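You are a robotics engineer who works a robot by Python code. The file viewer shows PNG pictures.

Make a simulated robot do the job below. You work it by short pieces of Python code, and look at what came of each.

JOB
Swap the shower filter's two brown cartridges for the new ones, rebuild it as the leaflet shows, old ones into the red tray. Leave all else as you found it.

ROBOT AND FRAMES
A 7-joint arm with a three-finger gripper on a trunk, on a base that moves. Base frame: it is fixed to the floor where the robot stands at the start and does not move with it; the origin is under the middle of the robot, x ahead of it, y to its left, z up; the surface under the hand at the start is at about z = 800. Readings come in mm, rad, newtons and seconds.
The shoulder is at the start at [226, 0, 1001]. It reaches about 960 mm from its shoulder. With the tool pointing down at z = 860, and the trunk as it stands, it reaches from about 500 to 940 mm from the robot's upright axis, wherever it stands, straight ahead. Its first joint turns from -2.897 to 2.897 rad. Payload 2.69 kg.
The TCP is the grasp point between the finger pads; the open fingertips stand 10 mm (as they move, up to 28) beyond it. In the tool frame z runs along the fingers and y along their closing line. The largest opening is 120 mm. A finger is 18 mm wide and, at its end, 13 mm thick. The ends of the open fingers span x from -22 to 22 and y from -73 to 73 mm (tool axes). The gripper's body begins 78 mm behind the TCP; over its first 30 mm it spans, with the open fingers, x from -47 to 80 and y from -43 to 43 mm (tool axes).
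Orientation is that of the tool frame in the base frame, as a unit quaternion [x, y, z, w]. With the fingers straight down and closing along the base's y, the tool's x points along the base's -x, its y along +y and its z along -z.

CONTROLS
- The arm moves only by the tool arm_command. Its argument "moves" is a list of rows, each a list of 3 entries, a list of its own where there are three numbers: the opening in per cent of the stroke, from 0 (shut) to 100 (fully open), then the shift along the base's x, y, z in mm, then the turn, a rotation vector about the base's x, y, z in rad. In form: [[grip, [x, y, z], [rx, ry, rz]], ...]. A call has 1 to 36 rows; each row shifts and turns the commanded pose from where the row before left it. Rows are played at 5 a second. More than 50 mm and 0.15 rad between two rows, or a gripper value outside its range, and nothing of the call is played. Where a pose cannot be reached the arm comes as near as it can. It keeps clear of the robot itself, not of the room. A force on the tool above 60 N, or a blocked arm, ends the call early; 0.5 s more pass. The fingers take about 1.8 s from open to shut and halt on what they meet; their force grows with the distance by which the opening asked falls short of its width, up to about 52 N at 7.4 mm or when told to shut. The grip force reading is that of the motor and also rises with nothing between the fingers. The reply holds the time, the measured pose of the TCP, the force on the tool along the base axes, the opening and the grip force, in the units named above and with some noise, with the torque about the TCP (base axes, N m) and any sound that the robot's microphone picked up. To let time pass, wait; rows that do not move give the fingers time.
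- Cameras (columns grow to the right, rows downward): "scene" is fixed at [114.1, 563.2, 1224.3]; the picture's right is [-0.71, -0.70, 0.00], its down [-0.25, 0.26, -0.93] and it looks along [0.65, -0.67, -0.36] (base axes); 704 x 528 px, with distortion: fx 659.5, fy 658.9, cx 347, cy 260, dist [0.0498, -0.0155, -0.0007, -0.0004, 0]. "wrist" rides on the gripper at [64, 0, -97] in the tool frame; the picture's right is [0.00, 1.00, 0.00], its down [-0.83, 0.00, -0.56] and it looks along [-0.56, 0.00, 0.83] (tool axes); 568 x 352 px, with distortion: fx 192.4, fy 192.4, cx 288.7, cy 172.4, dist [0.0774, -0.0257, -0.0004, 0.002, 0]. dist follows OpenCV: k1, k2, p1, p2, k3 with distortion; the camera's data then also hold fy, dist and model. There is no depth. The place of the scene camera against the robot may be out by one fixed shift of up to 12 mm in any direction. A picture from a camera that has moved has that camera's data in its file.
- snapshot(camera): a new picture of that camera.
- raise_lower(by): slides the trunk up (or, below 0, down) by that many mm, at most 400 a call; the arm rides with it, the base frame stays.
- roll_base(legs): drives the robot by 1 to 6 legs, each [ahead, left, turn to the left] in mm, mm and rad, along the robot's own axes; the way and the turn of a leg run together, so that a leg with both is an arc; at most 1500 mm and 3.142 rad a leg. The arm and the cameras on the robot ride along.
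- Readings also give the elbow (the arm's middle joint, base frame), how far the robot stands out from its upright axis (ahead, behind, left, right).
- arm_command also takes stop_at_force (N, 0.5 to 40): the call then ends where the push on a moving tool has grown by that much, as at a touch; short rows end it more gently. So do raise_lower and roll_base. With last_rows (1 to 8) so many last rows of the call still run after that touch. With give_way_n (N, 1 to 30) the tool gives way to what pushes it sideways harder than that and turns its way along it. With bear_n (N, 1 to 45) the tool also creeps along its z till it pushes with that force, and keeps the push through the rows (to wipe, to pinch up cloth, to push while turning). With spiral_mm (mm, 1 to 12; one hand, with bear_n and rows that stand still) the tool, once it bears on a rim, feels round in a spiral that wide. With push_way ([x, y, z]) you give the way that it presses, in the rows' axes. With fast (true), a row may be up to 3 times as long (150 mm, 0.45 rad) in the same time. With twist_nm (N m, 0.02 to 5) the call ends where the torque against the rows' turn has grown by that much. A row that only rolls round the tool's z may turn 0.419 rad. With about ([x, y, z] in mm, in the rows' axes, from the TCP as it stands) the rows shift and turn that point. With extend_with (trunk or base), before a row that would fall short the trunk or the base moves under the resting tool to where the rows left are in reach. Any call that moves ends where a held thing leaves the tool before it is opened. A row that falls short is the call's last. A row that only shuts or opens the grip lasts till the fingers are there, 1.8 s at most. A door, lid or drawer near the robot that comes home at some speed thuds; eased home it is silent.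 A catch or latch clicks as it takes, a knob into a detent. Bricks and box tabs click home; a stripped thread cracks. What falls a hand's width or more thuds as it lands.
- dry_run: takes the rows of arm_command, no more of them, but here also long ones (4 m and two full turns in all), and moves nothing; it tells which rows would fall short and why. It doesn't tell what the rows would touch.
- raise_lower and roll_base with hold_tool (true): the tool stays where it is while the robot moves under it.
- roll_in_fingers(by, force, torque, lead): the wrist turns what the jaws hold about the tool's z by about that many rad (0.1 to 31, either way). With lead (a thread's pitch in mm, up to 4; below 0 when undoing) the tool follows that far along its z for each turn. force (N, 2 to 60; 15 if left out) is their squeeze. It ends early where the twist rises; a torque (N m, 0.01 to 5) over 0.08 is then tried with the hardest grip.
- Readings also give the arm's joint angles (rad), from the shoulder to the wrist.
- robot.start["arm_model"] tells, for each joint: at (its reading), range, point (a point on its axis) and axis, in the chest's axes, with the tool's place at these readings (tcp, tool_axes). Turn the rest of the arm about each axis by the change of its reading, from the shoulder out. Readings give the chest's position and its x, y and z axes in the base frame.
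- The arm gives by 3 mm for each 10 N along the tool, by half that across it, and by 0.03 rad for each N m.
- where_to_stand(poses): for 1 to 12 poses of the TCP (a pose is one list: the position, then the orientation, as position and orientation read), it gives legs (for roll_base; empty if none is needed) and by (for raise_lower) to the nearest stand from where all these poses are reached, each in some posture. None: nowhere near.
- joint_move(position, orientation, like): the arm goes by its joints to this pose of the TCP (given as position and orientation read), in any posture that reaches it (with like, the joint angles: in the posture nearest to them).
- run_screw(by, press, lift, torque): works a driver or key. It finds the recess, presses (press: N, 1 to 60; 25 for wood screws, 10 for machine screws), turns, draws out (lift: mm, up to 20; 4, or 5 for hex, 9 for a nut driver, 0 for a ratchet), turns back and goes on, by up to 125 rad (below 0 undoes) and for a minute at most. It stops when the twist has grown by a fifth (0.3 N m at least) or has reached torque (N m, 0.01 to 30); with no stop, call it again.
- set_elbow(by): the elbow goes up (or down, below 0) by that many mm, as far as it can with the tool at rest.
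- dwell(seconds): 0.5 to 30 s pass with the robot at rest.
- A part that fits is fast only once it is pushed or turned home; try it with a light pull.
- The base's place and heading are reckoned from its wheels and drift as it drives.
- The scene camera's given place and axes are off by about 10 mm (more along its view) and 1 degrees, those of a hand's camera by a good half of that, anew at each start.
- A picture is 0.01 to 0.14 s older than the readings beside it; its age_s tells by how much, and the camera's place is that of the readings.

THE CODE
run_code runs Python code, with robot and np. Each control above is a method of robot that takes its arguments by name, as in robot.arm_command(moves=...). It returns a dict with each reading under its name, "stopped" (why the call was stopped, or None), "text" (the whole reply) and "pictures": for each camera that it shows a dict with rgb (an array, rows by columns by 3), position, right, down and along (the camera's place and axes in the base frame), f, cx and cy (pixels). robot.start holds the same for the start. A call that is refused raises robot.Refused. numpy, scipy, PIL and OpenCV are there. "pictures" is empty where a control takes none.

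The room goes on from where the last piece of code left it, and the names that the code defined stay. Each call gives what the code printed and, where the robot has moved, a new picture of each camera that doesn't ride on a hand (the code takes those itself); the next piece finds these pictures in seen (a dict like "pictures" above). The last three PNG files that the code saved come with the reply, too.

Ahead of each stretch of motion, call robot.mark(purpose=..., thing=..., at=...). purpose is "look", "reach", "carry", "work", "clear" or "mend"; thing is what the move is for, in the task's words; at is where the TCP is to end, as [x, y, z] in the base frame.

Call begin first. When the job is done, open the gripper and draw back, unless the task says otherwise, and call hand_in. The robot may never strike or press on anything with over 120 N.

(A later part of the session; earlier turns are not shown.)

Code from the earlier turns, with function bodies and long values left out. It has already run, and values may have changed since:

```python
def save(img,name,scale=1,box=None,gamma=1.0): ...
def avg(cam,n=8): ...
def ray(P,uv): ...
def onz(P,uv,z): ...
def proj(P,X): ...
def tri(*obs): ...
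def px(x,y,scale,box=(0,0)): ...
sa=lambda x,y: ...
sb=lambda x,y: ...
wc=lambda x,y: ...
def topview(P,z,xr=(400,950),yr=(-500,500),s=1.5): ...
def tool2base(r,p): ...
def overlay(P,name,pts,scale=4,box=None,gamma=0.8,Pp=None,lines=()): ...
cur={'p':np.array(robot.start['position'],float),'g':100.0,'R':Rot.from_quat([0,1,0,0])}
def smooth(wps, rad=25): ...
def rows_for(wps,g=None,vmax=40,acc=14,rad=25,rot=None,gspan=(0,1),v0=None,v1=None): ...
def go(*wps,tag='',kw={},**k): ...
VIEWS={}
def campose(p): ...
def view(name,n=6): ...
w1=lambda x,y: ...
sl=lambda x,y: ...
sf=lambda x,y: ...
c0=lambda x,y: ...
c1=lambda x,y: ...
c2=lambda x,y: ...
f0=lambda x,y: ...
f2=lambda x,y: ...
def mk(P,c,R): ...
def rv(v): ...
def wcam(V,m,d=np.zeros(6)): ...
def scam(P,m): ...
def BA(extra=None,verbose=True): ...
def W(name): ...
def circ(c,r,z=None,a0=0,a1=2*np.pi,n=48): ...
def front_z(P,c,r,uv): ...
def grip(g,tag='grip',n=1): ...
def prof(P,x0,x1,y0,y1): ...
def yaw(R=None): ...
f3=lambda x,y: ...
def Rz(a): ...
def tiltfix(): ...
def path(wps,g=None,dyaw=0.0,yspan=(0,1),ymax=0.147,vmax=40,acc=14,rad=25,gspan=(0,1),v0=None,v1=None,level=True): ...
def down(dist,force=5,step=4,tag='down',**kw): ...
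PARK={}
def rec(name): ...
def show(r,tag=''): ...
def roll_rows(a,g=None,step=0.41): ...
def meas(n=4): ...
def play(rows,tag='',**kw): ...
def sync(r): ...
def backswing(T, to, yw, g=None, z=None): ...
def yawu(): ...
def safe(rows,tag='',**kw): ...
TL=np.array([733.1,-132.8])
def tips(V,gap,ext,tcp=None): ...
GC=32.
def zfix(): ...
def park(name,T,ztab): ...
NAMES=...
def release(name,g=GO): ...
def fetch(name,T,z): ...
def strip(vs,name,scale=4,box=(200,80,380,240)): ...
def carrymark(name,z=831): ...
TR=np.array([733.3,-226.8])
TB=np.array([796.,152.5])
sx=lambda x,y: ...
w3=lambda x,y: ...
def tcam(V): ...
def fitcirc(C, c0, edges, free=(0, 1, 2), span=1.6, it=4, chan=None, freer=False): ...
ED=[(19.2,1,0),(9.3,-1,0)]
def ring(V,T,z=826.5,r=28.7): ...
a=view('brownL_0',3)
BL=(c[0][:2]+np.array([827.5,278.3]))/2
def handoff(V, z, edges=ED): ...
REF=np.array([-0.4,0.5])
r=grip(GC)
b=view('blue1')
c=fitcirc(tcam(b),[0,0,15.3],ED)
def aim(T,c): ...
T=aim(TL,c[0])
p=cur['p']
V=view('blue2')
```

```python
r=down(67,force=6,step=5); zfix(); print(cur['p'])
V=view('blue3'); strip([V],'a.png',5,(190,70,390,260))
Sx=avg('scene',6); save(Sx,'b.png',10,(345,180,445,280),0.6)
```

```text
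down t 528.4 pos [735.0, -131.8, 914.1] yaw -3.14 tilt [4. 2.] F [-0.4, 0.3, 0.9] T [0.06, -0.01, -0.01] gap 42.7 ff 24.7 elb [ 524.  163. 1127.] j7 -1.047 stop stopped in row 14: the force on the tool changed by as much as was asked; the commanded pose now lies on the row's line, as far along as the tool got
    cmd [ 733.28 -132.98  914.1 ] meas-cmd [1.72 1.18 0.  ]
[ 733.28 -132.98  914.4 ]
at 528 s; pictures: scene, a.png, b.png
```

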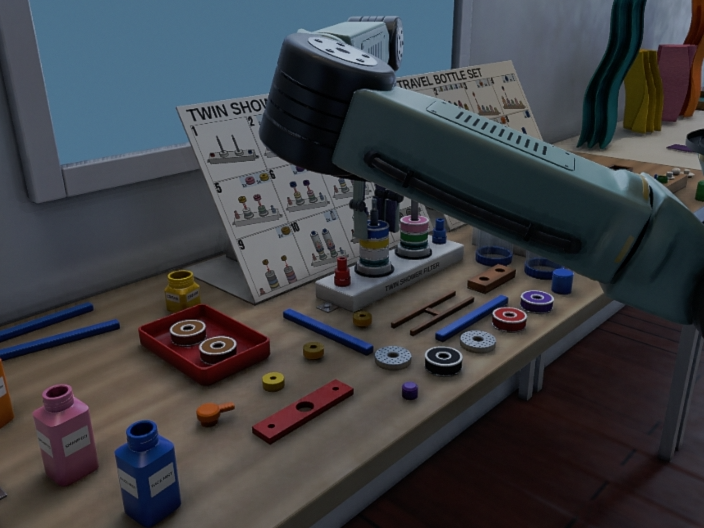

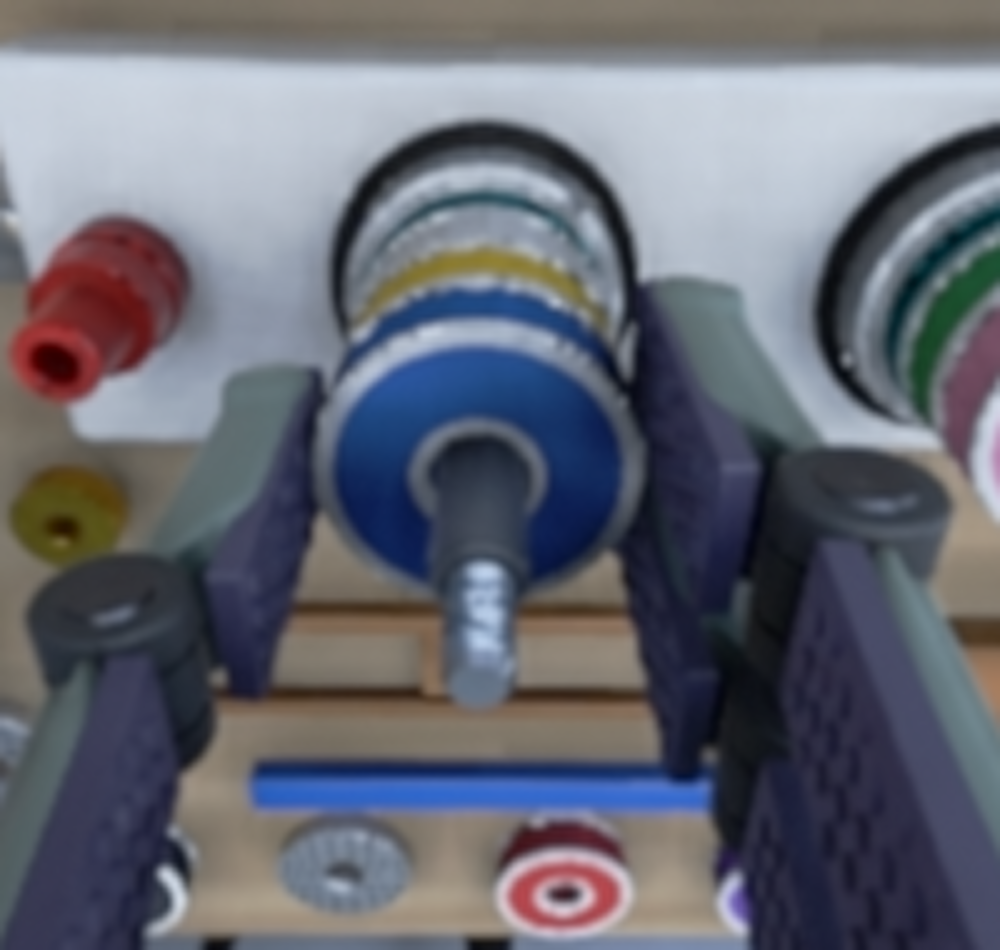

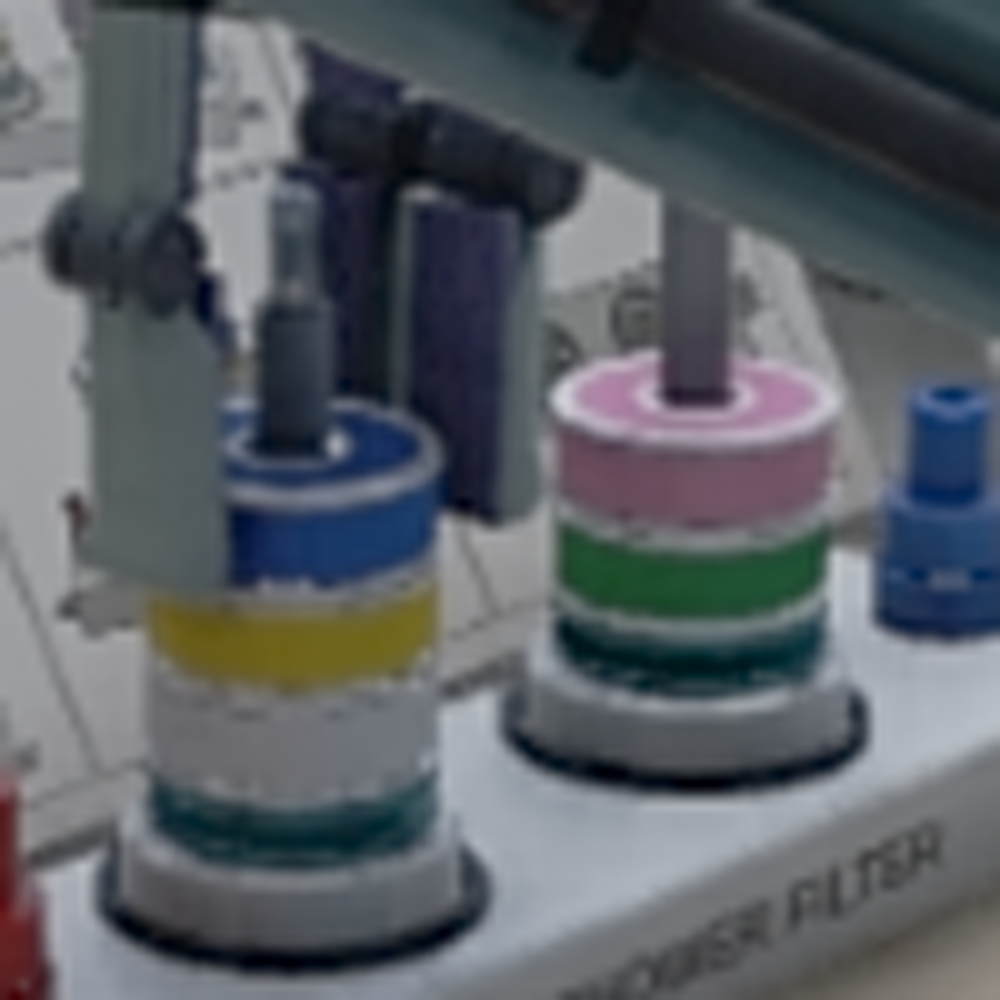

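```python
def slide(dist,dxy=(0,0),force=6,step=5,tag='slide'):
    n=int(np.ceil(dist/step)); rows=[[cur['g'],[0,0,-dist/n],[0,0,0]] for i in range(n)]
    rows[0][1]=[float(dxy[0]),float(dxy[1]),-dist/n]
    p0=cur['p'].copy(); r=robot.arm_command(moves=rows,stop_at_force=force); show(r,tag)
    cur['p']=np.r_[p0[:2]+np.array(dxy),r['position'][2] if r['stopped'] else p0[2]-dist]
    if r['stopped']: zfix()
    print('    cmd',cur['p']); return r
def ringoff(V,T):
    c=ring(V,T); return c[0][:2]-V['tcp'][:2]-np.array([-0.75,-0.3])   # tower's axis from the hand's usual centre (hand turned half round)
def pickup(name,edges,ztop,zg):
    s=PARK[name]['p'][:2]; p=cur['p']
    robot.mark(purpose='reach',thing=NAMES[name],at=[*s,zg])
    safe(path([(p[0],p[1],1000),(*s,935),(*s,zg+22)],rad=[20,55],vmax=44,acc=13,v0=10,v1=6),'reach')
    V=view(name+'_a',3); c=handoff(V,cur['p'][2]-ztop,edges); print('seen',c)
    o=c[0][:2]-REF; assert c[2]>=40*len(edges) and c[3]<0.45 and np.linalg.norm(o)<3
    d=cur['R'].apply([o[0],o[1],0])
    go((cur['p'][0]+d[0],cur['p'][1]+d[1],zg),vmax=12,acc=7,v1=5,tag='lower')
    r=grip(GC); assert 41<r['finger_gap']<46
    b=view(name+'_b',4); c=fitcirc(tcam(b),[0,0.5,zg-ztop],edges,free=(0,1,2) if len(edges)>1 and edges is ED else (0,1)); print('held',c); return c[0]
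def mount(name,T0,c,zseat):
    T=aim(T0,c); p=cur['p']
    robot.mark(purpose='carry',thing=NAMES[name]+', back onto its rod',at=[*T,zseat])
    safe(path([(p[0],p[1],940),(*T,1008),(*T,976)],rad=[55,22],vmax=44,acc=12,v0=8,v1=5),'carry')
    V=view(name+'_c',4); o=c[:2]-REF; e=ringoff(V,T0)-cur['R'].apply([o[0],o[1],0])[:2]; print('aim error',e)
    assert np.linalg.norm(e)<3
    r=slide(976-zseat+5,0.6*e); return r
release('blue')
c=pickup('purple',ED,815.2,830.5)
r=mount('purple',TR,c,914.5)
V=view('purple_d'); strip([VIEWS['purple_a'],VIEWS['purple_c'],V],'a.png',3,(190,50,390,250))
Sx=avg('scene',6); save(Sx,'b.png',9,(345,180,445,280),0.6)
```

```text
open t 528.9 pos [735.0, -131.8, 914.0] yaw -3.14 tilt [4. 2.] F [0.2, 0.2, 0.4] T [-0.02, 0.0, -0.01] gap 57.4 ff 0.1 elb [ 524.  163. 1127.] j7 -1.049 stop None
    ['mean force: [-0.05, -0.19, -0.06]']
    cmd [ 733.28 -132.98  914.4 ] meas-cmd [ 1.72  1.18 -0.4 ]
reach t 531.6 pos [518.4, -233.0, 850.3] yaw -3.14 tilt [2. 2.] F [-0.1, -0.1, 0.2] T [0.04, 0.01, -0.01] gap 57.4 ff 0.1 elb [ 545.  124. 1113.] j7 -1.742 stop None
    cmd [ 519.  -234.   852.5] meas-cmd [-0.6  1.  -2.2]
seen (array([ 0.6 , -0.01, 37.3 ]), array([19.2,  9.3]), 96, 0.01)
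lower t 532.9 pos [520.5, -233.2, 831.1] yaw -3.14 tilt [2. 2.] F [-0.4, 0.1, 0.2] T [-0.01, 0.05, -0.04] gap 57.4 ff 0.0 elb [ 546.  127. 1106.] j7 -1.751 stop None
    cmd [ 520.   -233.49  830.5 ] meas-cmd [0.5  0.29 0.6 ]
grip t 534.0 pos [520.5, -233.3, 831.0] yaw -3.14 tilt [2. 2.] F [0.4, -0.1, -0.3] T [0.05, -0.02, 0.0] gap 43.3 ff 25.1 elb [ 546.  127. 1106.] j7 -1.751 stop None
    ['mean force: [0.44, 0.17, 0.05]']
    cmd [ 520.   -233.49  830.5 ] meas-cmd [0.5  0.19 0.5 ]
held (array([-0.73,  0.5 , 14.59]), array([19.2,  9.3]), 96, 0.0)
carry t 536.7 pos [733.5, -225.2, 975.6] yaw -3.14 tilt [2. 2.] F [0.2, -0.4, -0.3] T [0.0, 0.01, 0.02] gap 43.3 ff 24.7 elb [ 553.   76. 1133.] j7 -1.133 stop None
    cmd [ 733.63 -226.8   976.  ] meas-cmd [-0.13  1.6  -0.4 ]
aim error [ 0.24 -1.07]
slide t 540.2 pos [733.9, -227.2, 913.0] yaw -3.14 tilt [4. 0.] F [0.0, -1.0, 0.1] T [0.01, 0.0, 0.0] gap 43.3 ff 24.5 elb [ 561.   86. 1105.] j7 -1.166 stop stopped in row 14: the force on the tool changed by as much as was asked; the commanded pose now lies on the row's line, as far along as the tool got
    cmd [ 733.77 -227.44  913.83]
at 540 s; pictures: scene, a.png, b.png
```

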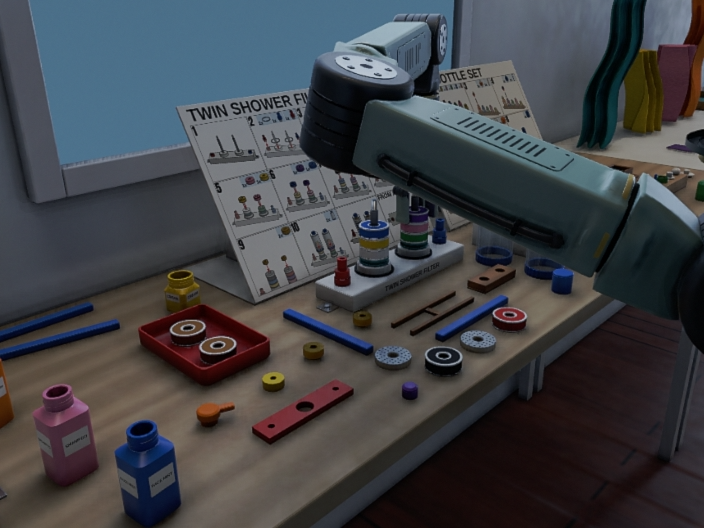

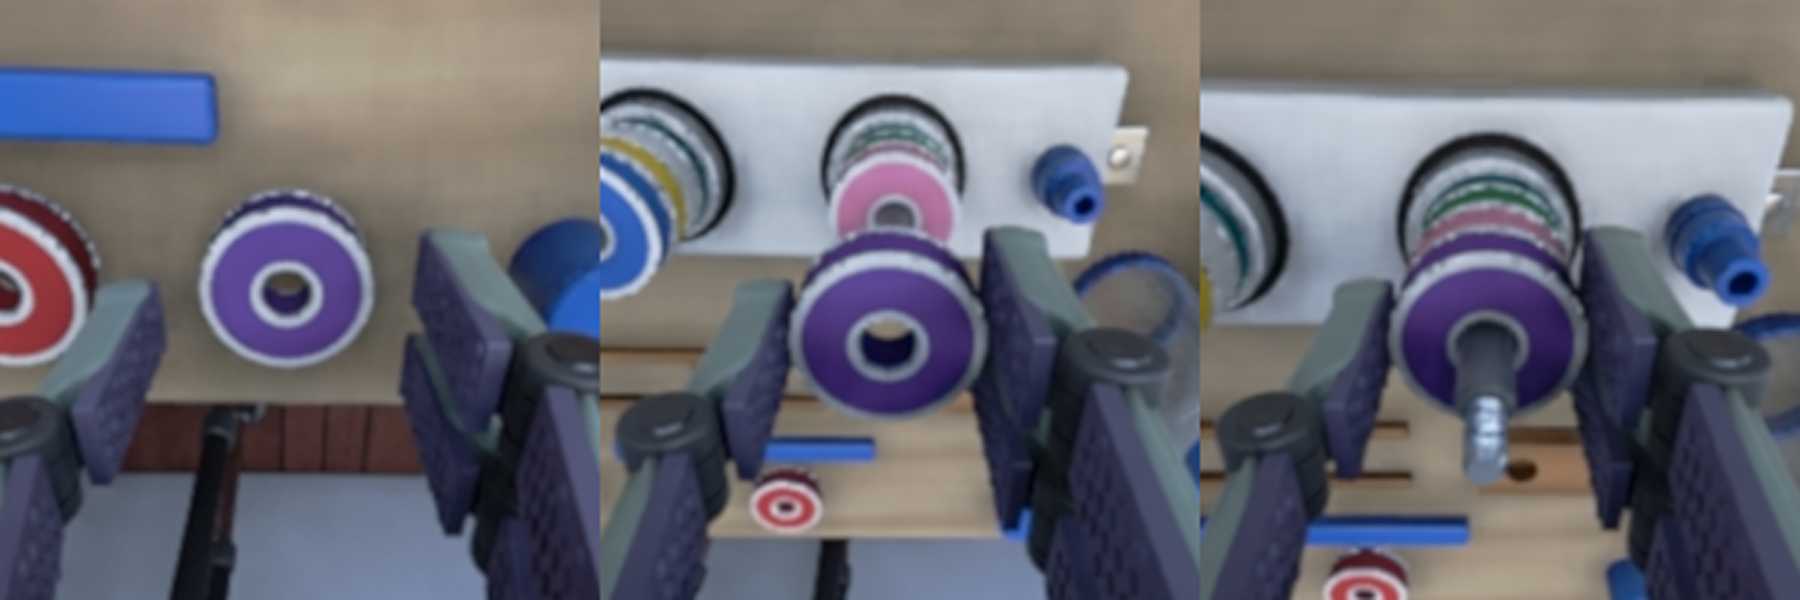

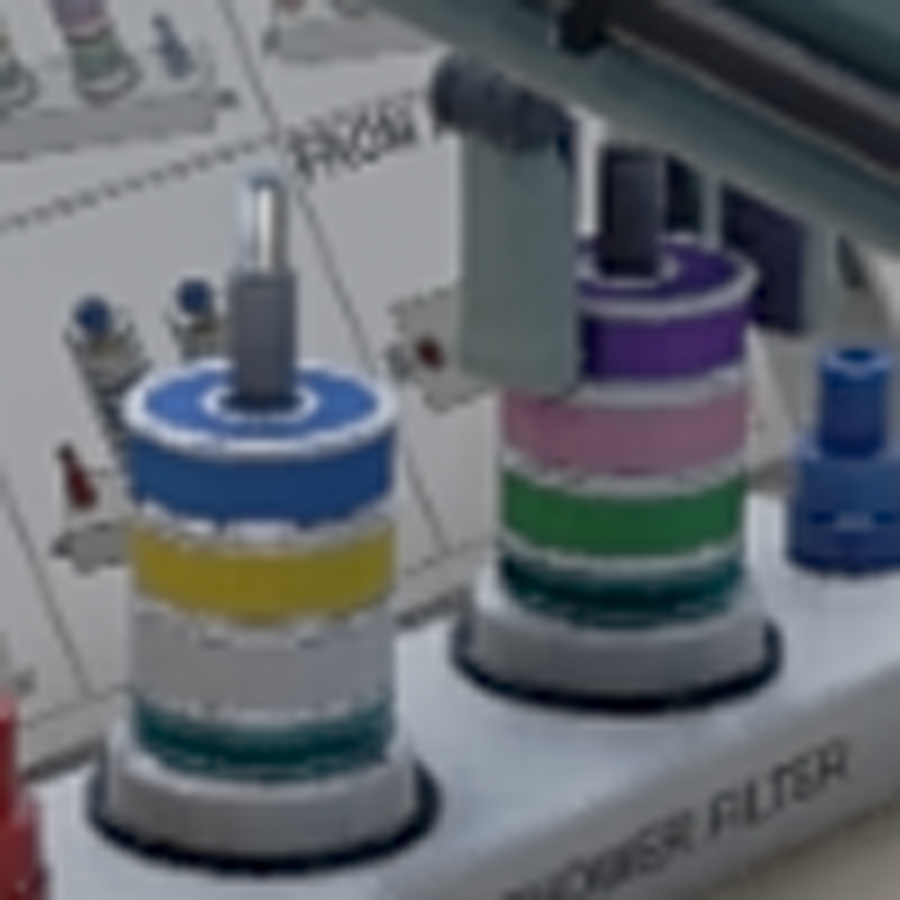

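```python
release('purple')
c=pickup('red',ED,815.2,830.8)
r=mount('red',TR,c,930.5); V1_=view('red_d')
assert r['stopped'] and abs(cur['p'][2]-930.3)<2
release('red')
c=pickup('black',ED,815.2,830.8)
r=mount('black',TL,c,930.5); V2_=view('black_d')
strip([V1_,V2_],'a.png',4,(190,50,390,250))
Sx=avg('scene',6); save(Sx,'b.png',9,(345,180,445,280),0.6)
# edges of the grey discs, for the same check
for k in ['greyL_p','greyR_p']: print(k,fitcirc(tcam(VIEWS[k]),[-0.4,0.5,21.5],[(6.6,1,0)],free=(0,1),freer=True),fitcirc(tcam(VIEWS[k]),[-0.4,0.5,21.5],[(6.6,1,0)],free=(0,1),freer=True,chan=lambda im:im[...,2]-0.7*im[...,0]))
```

```text
open t 541.0 pos [734.0, -227.1, 913.0] yaw -3.14 tilt [2. 2.] F [0.3, -0.8, -0.3] T [0.0, 0.02, -0.02] gap 58.0 ff 0.0 elb [ 561.   86. 1105.] j7 -1.166 stop None
    ['mean force: [-0.03, -0.08, 0.21]']
    cmd [ 733.77 -227.44  913.83] meas-cmd [ 0.23  0.34 -0.83]
reach t 543.7 pos [518.4, -161.2, 852.5] yaw -3.14 tilt [2. 2.] F [0.6, -0.4, 0.2] T [0.06, 0.01, 0.03] gap 58.0 ff 0.1 elb [ 505.  198. 1110.] j7 -1.634 stop None
    cmd [ 519.  -161.   852.8] meas-cmd [-0.6 -0.2 -0.3]
seen (array([ 0.49,  0.97, 37.6 ]), array([19.2,  9.3]), 96, 0.13)
lower t 544.8 pos [519.5, -161.4, 830.3] yaw -3.14 tilt [2. 2.] F [-1.2, -0.4, -0.3] T [-0.03, -0.03, -0.01] gap 58.0 ff 0.0 elb [ 509.  198. 1102.] j7 -1.644 stop None
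    cmd [ 519.89 -161.47  830.8 ] meas-cmd [-0.39  0.07 -0.5 ]
grip t 546.0 pos [519.6, -161.5, 830.4] yaw -3.14 tilt [2. 2.] F [0.3, 0.5, -0.4] T [-0.03, 0.04, 0.0] gap 42.9 ff 25.4 elb [ 509.  198. 1102.] j7 -1.644 stop None
    ['mean force: [-0.24, 0.09, 0.15]']
    cmd [ 519.89 -161.47  830.8 ] meas-cmd [-0.29 -0.03 -0.4 ]
held (array([-1.26,  0.45, 15.33]), array([19.2,  9.3]), 96, 0.09)
carry t 548.8 pos [735.0, -227.5, 976.3] yaw -3.14 tilt [2. 2.] F [-0.4, -0.8, 0.2] T [0.02, 0.0, 0.02] gap 42.9 ff 25.3 elb [ 552.   74. 1136.] j7 -1.129 stop None
    cmd [ 734.16 -226.85  976.  ] meas-cmd [ 0.84 -0.65  0.3 ]
aim error [0.16 0.21]
slide t 551.8 pos [733.9, -225.7, 930.7] yaw -3.14 tilt [2. 2.] F [-0.9, 1.4, 1.3] T [0.02, -0.02, -0.01] gap 42.9 ff 25.1 elb [ 558.   88. 1115.] j7 -1.154 stop stopped in row 11: the force on the tool changed by as much as was asked; the commanded pose now lies on the row's line, as far along as the tool got
    cmd [ 734.25 -226.72  929.84]
open t 552.5 pos [734.7, -227.3, 929.8] yaw -3.14 tilt [2. 2.] F [-0.7, -1.0, -0.2] T [0.02, -0.01, 0.03] gap 57.1 ff 0.1 elb [ 557.   86. 1118.] j7 -1.152 stop None
    ['mean force: [0.0, 0.27, 0.22]']
    cmd [ 734.25 -226.72  929.84] meas-cmd [ 0.45 -0.58 -0.04]
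reach t 555.8 pos [517.2, -15.3, 853.2] yaw -3.14 tilt [2. 2.] F [-0.6, -0.1, 0.7] T [0.02, -0.01, 0.01] gap 57.1 ff 0.2 elb [ 386.  318. 1066.] j7 -1.285 stop None
    cmd [519.  -15.  852.8] meas-cmd [-1.8 -0.3  0.4]
seen (array([ 1.04,  0.59, 37.6 ]), array([19.2,  9.3]), 96, 0.14)
lower t 557.0 pos [520.0, -15.2, 831.9] yaw -3.14 tilt [2. 2.] F [0.1, 0.3, -1.1] T [-0.01, -0.04, -0.02] gap 57.1 ff 0.1 elb [ 385.  318. 1056.] j7 -1.286 stop None
    cmd [520.44 -15.09 830.8 ] meas-cmd [-0.44 -0.11  1.1 ]
grip t 558.1 pos [519.9, -15.1, 831.8] yaw -3.14 tilt [2. 2.] F [0.2, 0.4, -0.1] T [0.05, -0.02, 0.01] gap 43.4 ff 25.0 elb [ 385.  318. 1056.] j7 -1.286 stop None
    ['mean force: [0.12, 0.1, -0.11]']
    cmd [520.44 -15.09 830.8 ] meas-cmd [-0.54 -0.01  1.  ]
held (array([-0.71,  0.49, 16.4 ]), array([19.2,  9.3]), 96, 0.0)
carry t 560.9 pos [733.1, -133.5, 977.6] yaw -3.14 tilt [2. 2.] F [-0.5, 0.0, -0.2] T [-0.01, 0.02, 0.03] gap 43.4 ff 25.2 elb [ 526.  151. 1134.] j7 -1.038 stop None
    cmd [ 733.41 -132.81  976.  ] meas-cmd [-0.31 -0.69  1.6 ]
aim error [1.05 0.3 ]
slide t 563.9 pos [733.4, -132.7, 931.2] yaw -3.14 tilt [2. 2.] F [0.9, 1.0, 0.2] T [-0.01, 0.01, 0.02] gap 43.4 ff 24.9 elb [ 530.  161. 1112.] j7 -1.059 stop stopped in row 11: the force on the tool changed by as much as was asked; the commanded pose now lies on the row's line, as far along as the tool got
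    cmd [ 734.04 -132.63  931.98]
greyL_p (array([-1.32,  0.54, 21.5 ]), array([6.64]), 48, 0.11) (array([-1.35,  0.59, 21.5 ]), array([6.5]), 48, 0.09)
greyR_p (array([-0.15,  0.75, 21.5 ]), array([6.61]), 48, 0.11) (array([-0.17,  0.74, 21.5 ]), array([6.48]), 48, 0.1)
at 564 s; pictures: scene, a.png, b.png
```

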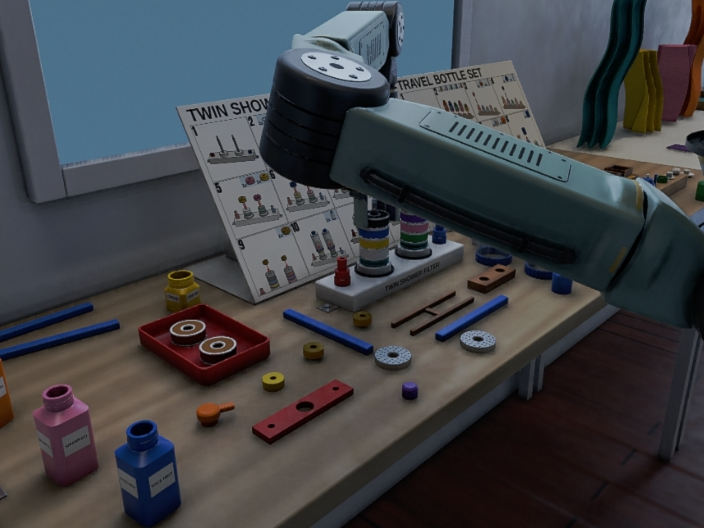

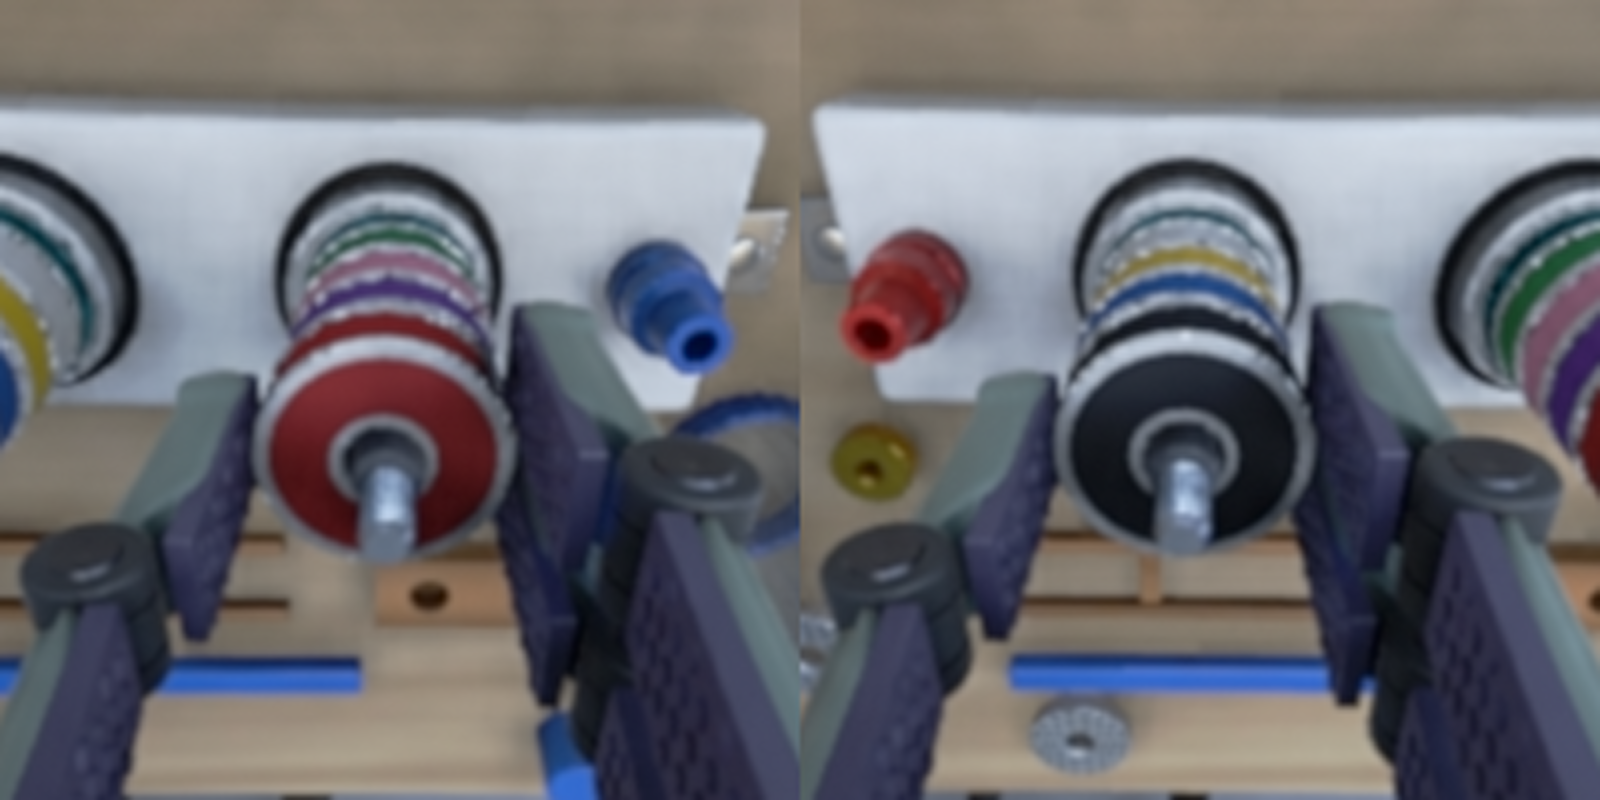

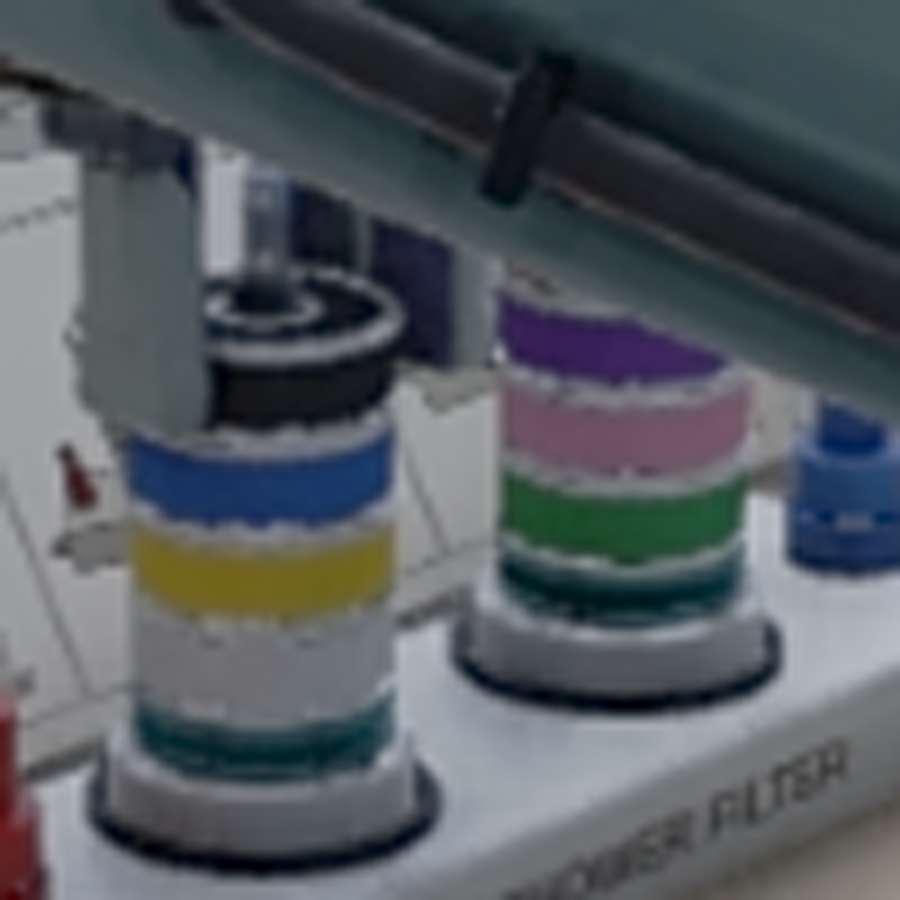

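```python
EG=[(6.6,1,0)]
release('black')
c=pickup('greyR',EG,807.3,829)
r=mount('greyR',TR,c,945); V1_=view('greyR_d')
strip([VIEWS['greyR_b'],V1_],'a.png',4,(190,50,390,250))
assert r['stopped'] and abs(cur['p'][2]-945)<2.2
release('greyR')
c=pickup('greyL',EG,807.3,829)
r=mount('greyL',TL,c,945); V2_=view('greyL_d')
strip([V1_,V2_],'a.png',4,(190,50,390,250))
Sx=avg('scene',6); save(Sx,'b.png',9,(345,180,445,280),0.6)
```

```text
open t 564.6 pos [733.4, -132.7, 931.2] yaw -3.14 tilt [2. 2.] F [0.2, -0.8, -0.3] T [0.02, 0.01, 0.0] gap 58.3 ff 0.1 elb [ 530.  161. 1112.] j7 -1.059 stop None
    ['mean force: [-0.31, 0.04, 0.05]']
    cmd [ 734.04 -132.63  931.98] meas-cmd [-0.64 -0.07 -0.78]
reach t 567.5 pos [519.1, -87.1, 850.0] yaw -3.14 tilt [-2. -0.] F [0.3, -1.3, 0.4] T [0.02, -0.03, -0.04] gap 58.3 ff 0.0 elb [ 451.  265. 1100.] j7 -1.473 stop None
    cmd [519. -88. 851.] meas-cmd [ 0.1  0.9 -1. ]
seen (array([ 0.22,  0.88, 43.7 ]), array([6.6]), 48, 0.13)
lower t 568.6 pos [518.6, -88.1, 827.9] yaw -3.14 tilt [-2. -0.] F [-0.6, 0.0, 0.5] T [0.0, 0.01, 0.03] gap 58.3 ff 0.1 elb [ 455.  266. 1089.] j7 -1.489 stop None
    cmd [519.62 -88.38 829.  ] meas-cmd [-1.02  0.28 -1.1 ]
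grip t 569.8 pos [518.6, -88.3, 828.4] yaw -3.14 tilt [ 0. -2.] F [0.3, -1.3, -0.9] T [0.04, 0.0, 0.0] gap 42.6 ff 25.0 elb [ 455.  266. 1089.] j7 -1.489 stop None
    ['mean force: [-0.2, -0.21, 0.4]']
    cmd [519.62 -88.38 829.  ] meas-cmd [-1.02  0.08 -0.6 ]
held (array([-0.33,  0.91, 21.7 ]), array([6.6]), 48, 0.19)
carry t 572.8 pos [731.9, -227.5, 973.9] yaw -3.14 tilt [ 0. -2.] F [0.0, 0.3, -0.7] T [-0.02, 0.02, -0.01] gap 42.6 ff 25.1 elb [ 551.   78. 1147.] j7 -1.124 stop None
    cmd [ 733.23 -226.39  976.  ] meas-cmd [-1.33 -1.11 -2.1 ]
aim error [0.26 0.21]
slide t 575.1 pos [732.2, -226.2, 943.8] yaw -3.14 tilt [ 0. -2.] F [-0.1, 1.0, 2.4] T [0.02, -0.02, -0.01] gap 42.6 ff 24.8 elb [ 554.   89. 1132.] j7 -1.141 stop stopped in row 8: the force on the tool changed by as much as was asked; the commanded pose now lies on the row's line, as far along as the tool got
    cmd [ 733.38 -226.26  944.5 ]
open t 575.9 pos [732.2, -226.2, 943.7] yaw -3.14 tilt [ 0. -2.] F [0.3, 0.1, 0.7] T [0.01, 0.01, -0.01] gap 58.2 ff 0.1 elb [ 554.   89. 1132.] j7 -1.141 stop None
    ['mean force: [0.37, 0.33, -0.14]']
    cmd [ 733.38 -226.26  944.5 ] meas-cmd [-1.18  0.06 -0.8 ]
reach t 579.0 pos [571.7, 15.0, 851.9] yaw -3.14 tilt [ 0. -2.] F [0.6, -0.5, 0.1] T [0.0, 0.02, 0.0] gap 58.2 ff 0.0 elb [ 381.  320. 1075.] j7 -1.103 stop None
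    cmd [572.  15. 851.] meas-cmd [-0.3  0.   0.9]
seen (array([ 0.26,  0.88, 43.7 ]), array([6.6]), 48, 0.14)
lower t 580.1 pos [571.1, 14.2, 828.2] yaw -3.14 tilt [ 0. -2.] F [0.4, -0.3, 0.6] T [0.01, 0.0, -0.01] gap 58.2 ff 0.0 elb [ 378.  322. 1066.] j7 -1.11 stop None
    cmd [572.66  14.62 829.  ] meas-cmd [-1.56 -0.42 -0.8 ]
grip t 581.3 pos [571.1, 14.2, 828.2] yaw -3.14 tilt [ 0. -2.] F [0.0, -0.6, 0.1] T [0.02, -0.01, 0.0] gap 42.9 ff 25.3 elb [ 378.  322. 1066.] j7 -1.11 stop None
    ['mean force: [0.17, 0.04, 0.07]']
    cmd [572.66  14.62 829.  ] meas-cmd [-1.56 -0.42 -0.8 ]
held (array([-0.26,  0.67, 21.7 ]), array([6.6]), 48, 0.11)
carry t 584.0 pos [732.9, -134.0, 975.3] yaw -3.14 tilt [ 0. -2.] F [-0.7, -0.1, -1.0] T [0.0, -0.04, -0.02] gap 42.9 ff 24.7 elb [ 522.  152. 1145.] j7 -1.026 stop None
    cmd [ 732.96 -132.63  976.  ] meas-cmd [-0.06 -1.37 -0.7 ]
aim error [0.87 0.44]
slide t 586.4 pos [733.6, -132.4, 945.9] yaw -3.14 tilt [ 0. -2.] F [-0.7, -0.5, 1.7] T [0.02, -0.02, -0.02] gap 42.9 ff 24.7 elb [ 526.  161. 1134.] j7 -1.042 stop stopped in row 8: the force on the tool changed by as much as was asked; the commanded pose now lies on the row's line, as far along as the tool got
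    cmd [ 733.49 -132.37  944.77]
at 586 s; pictures: scene, a.png, b.png
```

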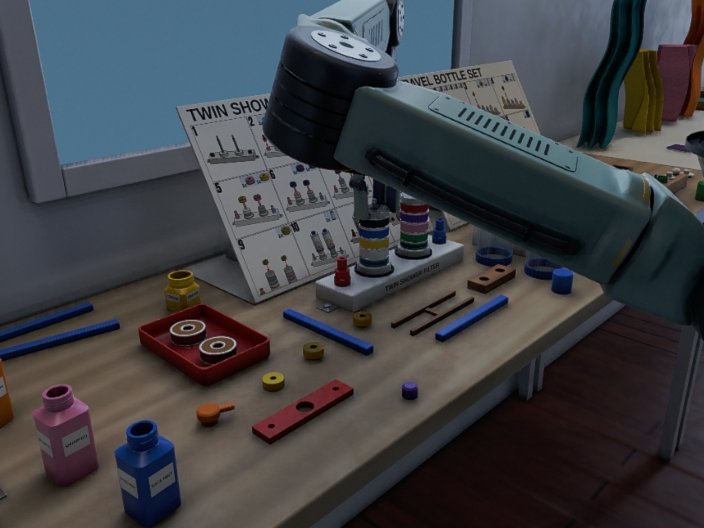

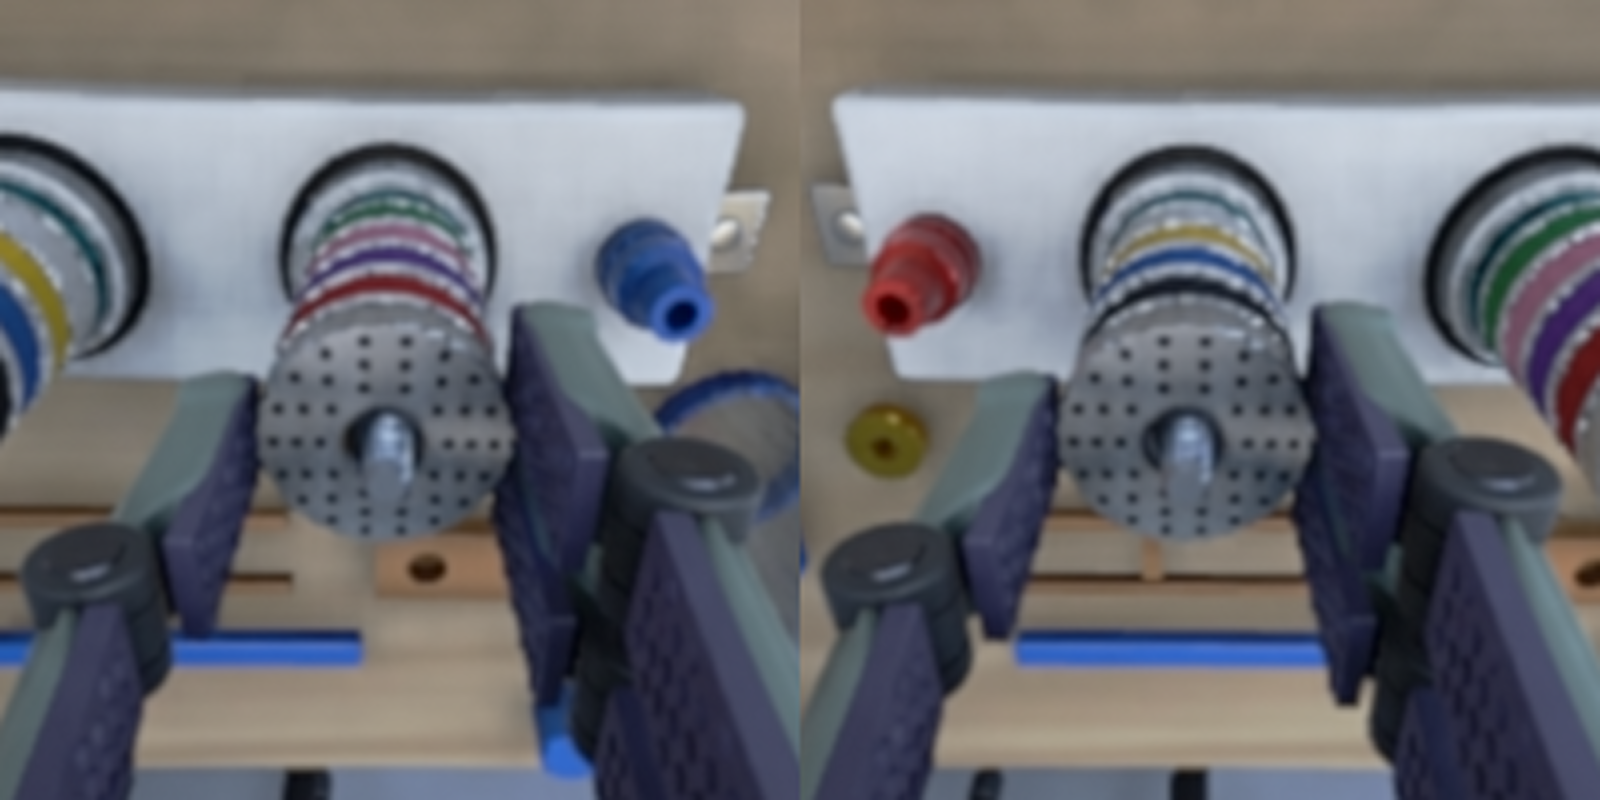

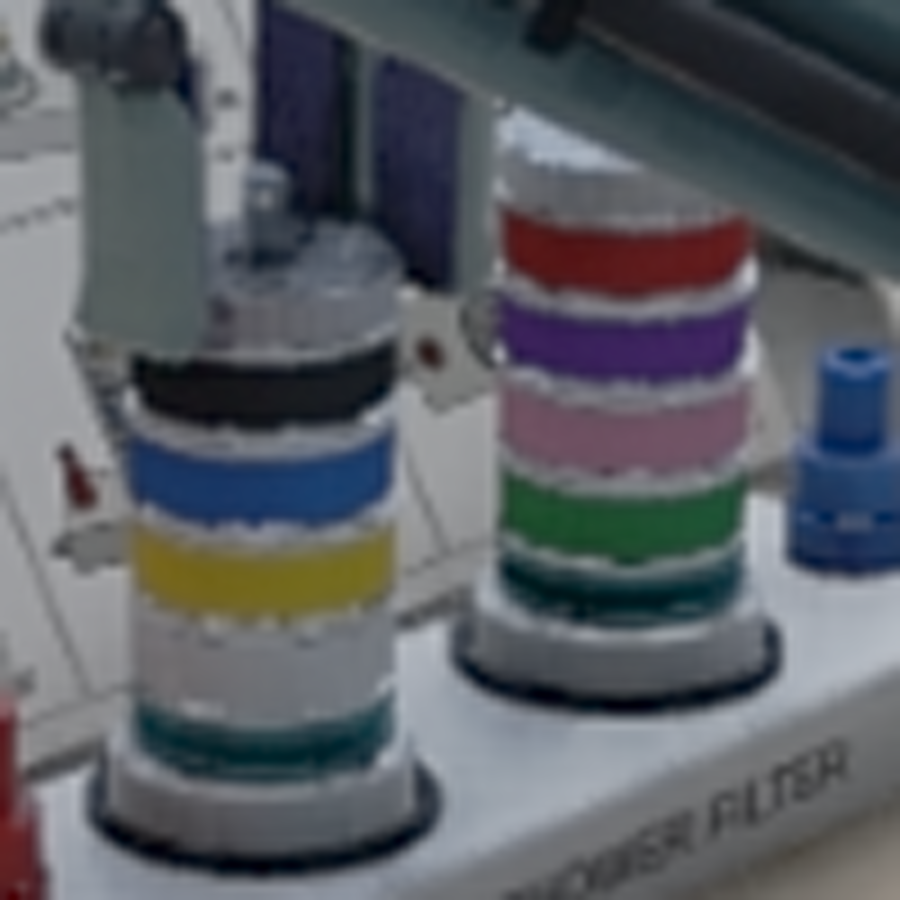

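```python
NAMES.update(nutL='left brass nut',nutR='right brass nut',housingL='left housing',housingR='right housing')
yel=lambda im:(im[...,0]+im[...,1])/2-im[...,2]*1.6
def ychan(im): return 255*(1-(im[...,2]+4)/((im[...,0]+im[...,1])/2+4))
def nutfit(V,z,free=(0,1),c0=(-0.4,0.5)):
    return fitcirc(tcam(V),[*c0,z],[(12.8,-1,0,(0.9,2*np.pi-0.9))],free=free,chan=ychan,span=1.8,freer=len(free)==2)
for k,z in [('v14',18.5),('v19',18.5),('v17',19.5),('v20',19.5),('v18',19),('v21',19)]: print(k,nutfit(VIEWS[k],z))
release('greyL')
s=PARK['nutL']['p'][:2]; p=cur['p']
robot.mark(purpose='reach',thing=NAMES['nutL'],at=[*s,832])
safe(path([(p[0],p[1],1000),(*s,945),(*s,852)],g=34,gspan=(0.2,0.8),rad=[20,55],vmax=44,acc=13,v0=10,v1=6),'reach')
V=view('nutL_a'); c=nutfit(V,852-814); print(c)
overlay(tcam(V),'a.png',[],9,(230,100,350,200),lines=[circ(c[0],c[1][0]),circ(c[0],4.7)])
```

```text
v14 (array([-0.65, -1.17, 18.5 ]), array([13.33]), 48, 0.33)
v19 (array([-0.64, -0.01, 18.5 ]), array([13.08]), 48, 0.23)
v17 (array([ 0.87,  0.69, 19.5 ]), array([13.45]), 47, 0.22)
v20 (array([-0.3 ,  0.41, 19.5 ]), array([14.12]), 48, 0.29)
v18 (array([-0.16,  0.74, 19.  ]), array([13.53]), 48, 0.21)
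v21 (array([-0.07,  0.95, 19.  ]), array([13.57]), 44, 0.23)
open t 586.9 pos [733.5, -132.4, 945.8] yaw -3.14 tilt [ 0. -2.] F [-0.5, 0.1, -0.7] T [0.02, 0.02, -0.02] gap 58.0 ff 0.0 elb [ 522.  161. 1131.] j7 -1.042 stop None
    ['mean force: [-0.48, -0.08, 0.2]']
    cmd [ 733.49 -132.37  944.77] meas-cmd [ 0.01 -0.03  1.03]
reach t 589.9 pos [648.9, 71.4, 851.9] yaw -3.14 tilt [2. 2.] F [0.1, -0.7, -0.1] T [-0.02, -0.01, 0.04] gap 40.8 ff 0.1 elb [ 384.  313. 1068.] j7 -0.845 stop None
    cmd [650.  72. 852.] meas-cmd [-1.1 -0.6 -0.1]
(array([ 0.21,  0.8 , 38.  ]), array([12.65]), 48, 0.24)
at 590 s; pictures: scene, a.png
```

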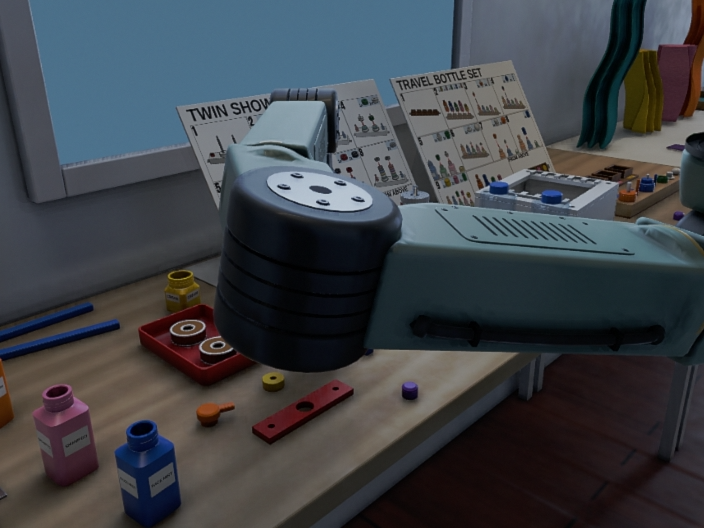

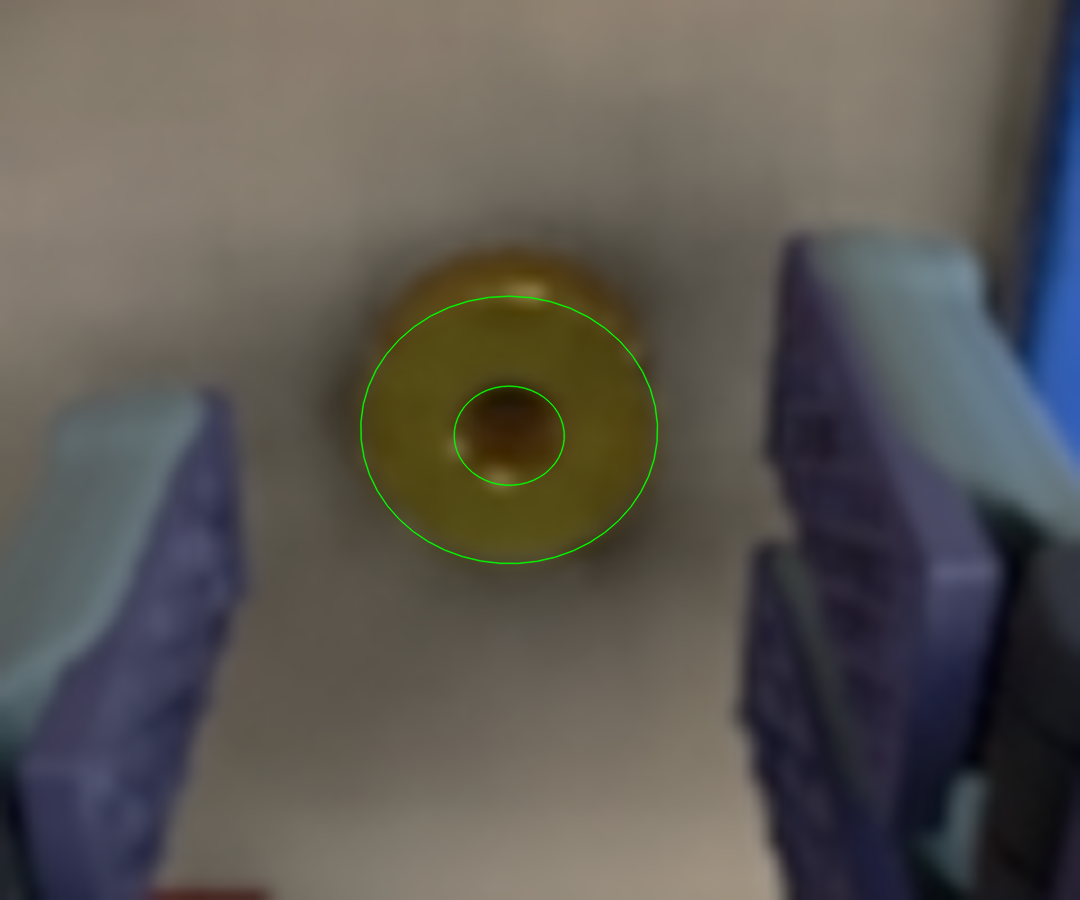

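```python
def nut_over(name,T0,c):
    o=c[0][:2]-REF; assert np.linalg.norm(o)<3 and c[2]>38
    d=cur['R'].apply([o[0],o[1],0])
    go((cur['p'][0]+d[0],cur['p'][1]+d[1],832),g=30,vmax=12,acc=7,v1=5,tag='lower')
    r=grip(15); assert 23.5<r['finger_gap']<27
    b=view(name+'_b'); print('held',nutfit(b,18))
    robot.mark(purpose='carry',thing=NAMES[name]+', back onto its rod',at=[*T0,962])
    p=cur['p']
    safe(path([(p[0],p[1],955),(*T0,1012),(*T0,977)],rad=[55,24],vmax=44,acc=12,v0=8,v1=4),'carry')
    V=view(name+'_c'); c=nutfit(V,18); print('held',c,'ring',ringoff(V,T0),V['tcp'])
    print('grey',fitcirc(tcam(V),[-0.4,0.5,977-923.],[(21.8,-1,0,(-1.2,1.2))],free=(0,1)))
    overlay(tcam(V),'a.png',[],8,(220,70,360,210),lines=[circ(c[0],c[1][0]),circ(c[0],4.7),circ([-0.4,0.5,54],22)])
    Sx=avg('scene',8); save(Sx,'b.png',12,(345,165,445,245),0.6)
    return V
V=nut_over('nutL',TL,c)
```

```text
lower t 590.9 pos [651.1, 71.9, 831.8] yaw -3.14 tilt [2. 2.] F [0.1, 1.0, 0.5] T [-0.03, -0.01, 0.0] gap 35.5 ff 0.1 elb [ 388.  318. 1062.] j7 -0.85 stop None
    cmd [650.61  71.7  832.  ] meas-cmd [ 0.49  0.2  -0.2 ]
grip t 592.0 pos [651.1, 72.0, 831.7] yaw -3.14 tilt [2. 2.] F [-0.2, 0.3, -0.6] T [0.02, -0.01, 0.03] gap 25.2 ff 38.9 elb [ 384.  320. 1060.] j7 -0.85 stop None
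    ['mean force: [0.25, -0.29, -0.25]']
    cmd [650.61  71.7  832.  ] meas-cmd [ 0.49  0.3  -0.3 ]
held (array([-0.15,  0.99, 18.  ]), array([13.57]), 43, 0.23)
carry t 594.9 pos [733.4, -133.5, 976.1] yaw -3.14 tilt [2. 2.] F [-0.1, 0.2, -0.9] T [0.0, 0.01, 0.0] gap 25.2 ff 38.7 elb [ 520.  150. 1148.] j7 -1.021 stop None
    cmd [ 733.1 -132.8  977. ] meas-cmd [ 0.3 -0.7 -0.9]
held (array([ 1.02,  0.7 , 18.  ]), array([12.83]), 48, 0.22) ring [0.03 0.3 ] [ 732.81 -132.44  976.83]
grey (array([-0.6 ,  0.33, 54.  ]), array([21.8]), 38, 0.19)
at 595 s; pictures: scene, a.png, b.png
```

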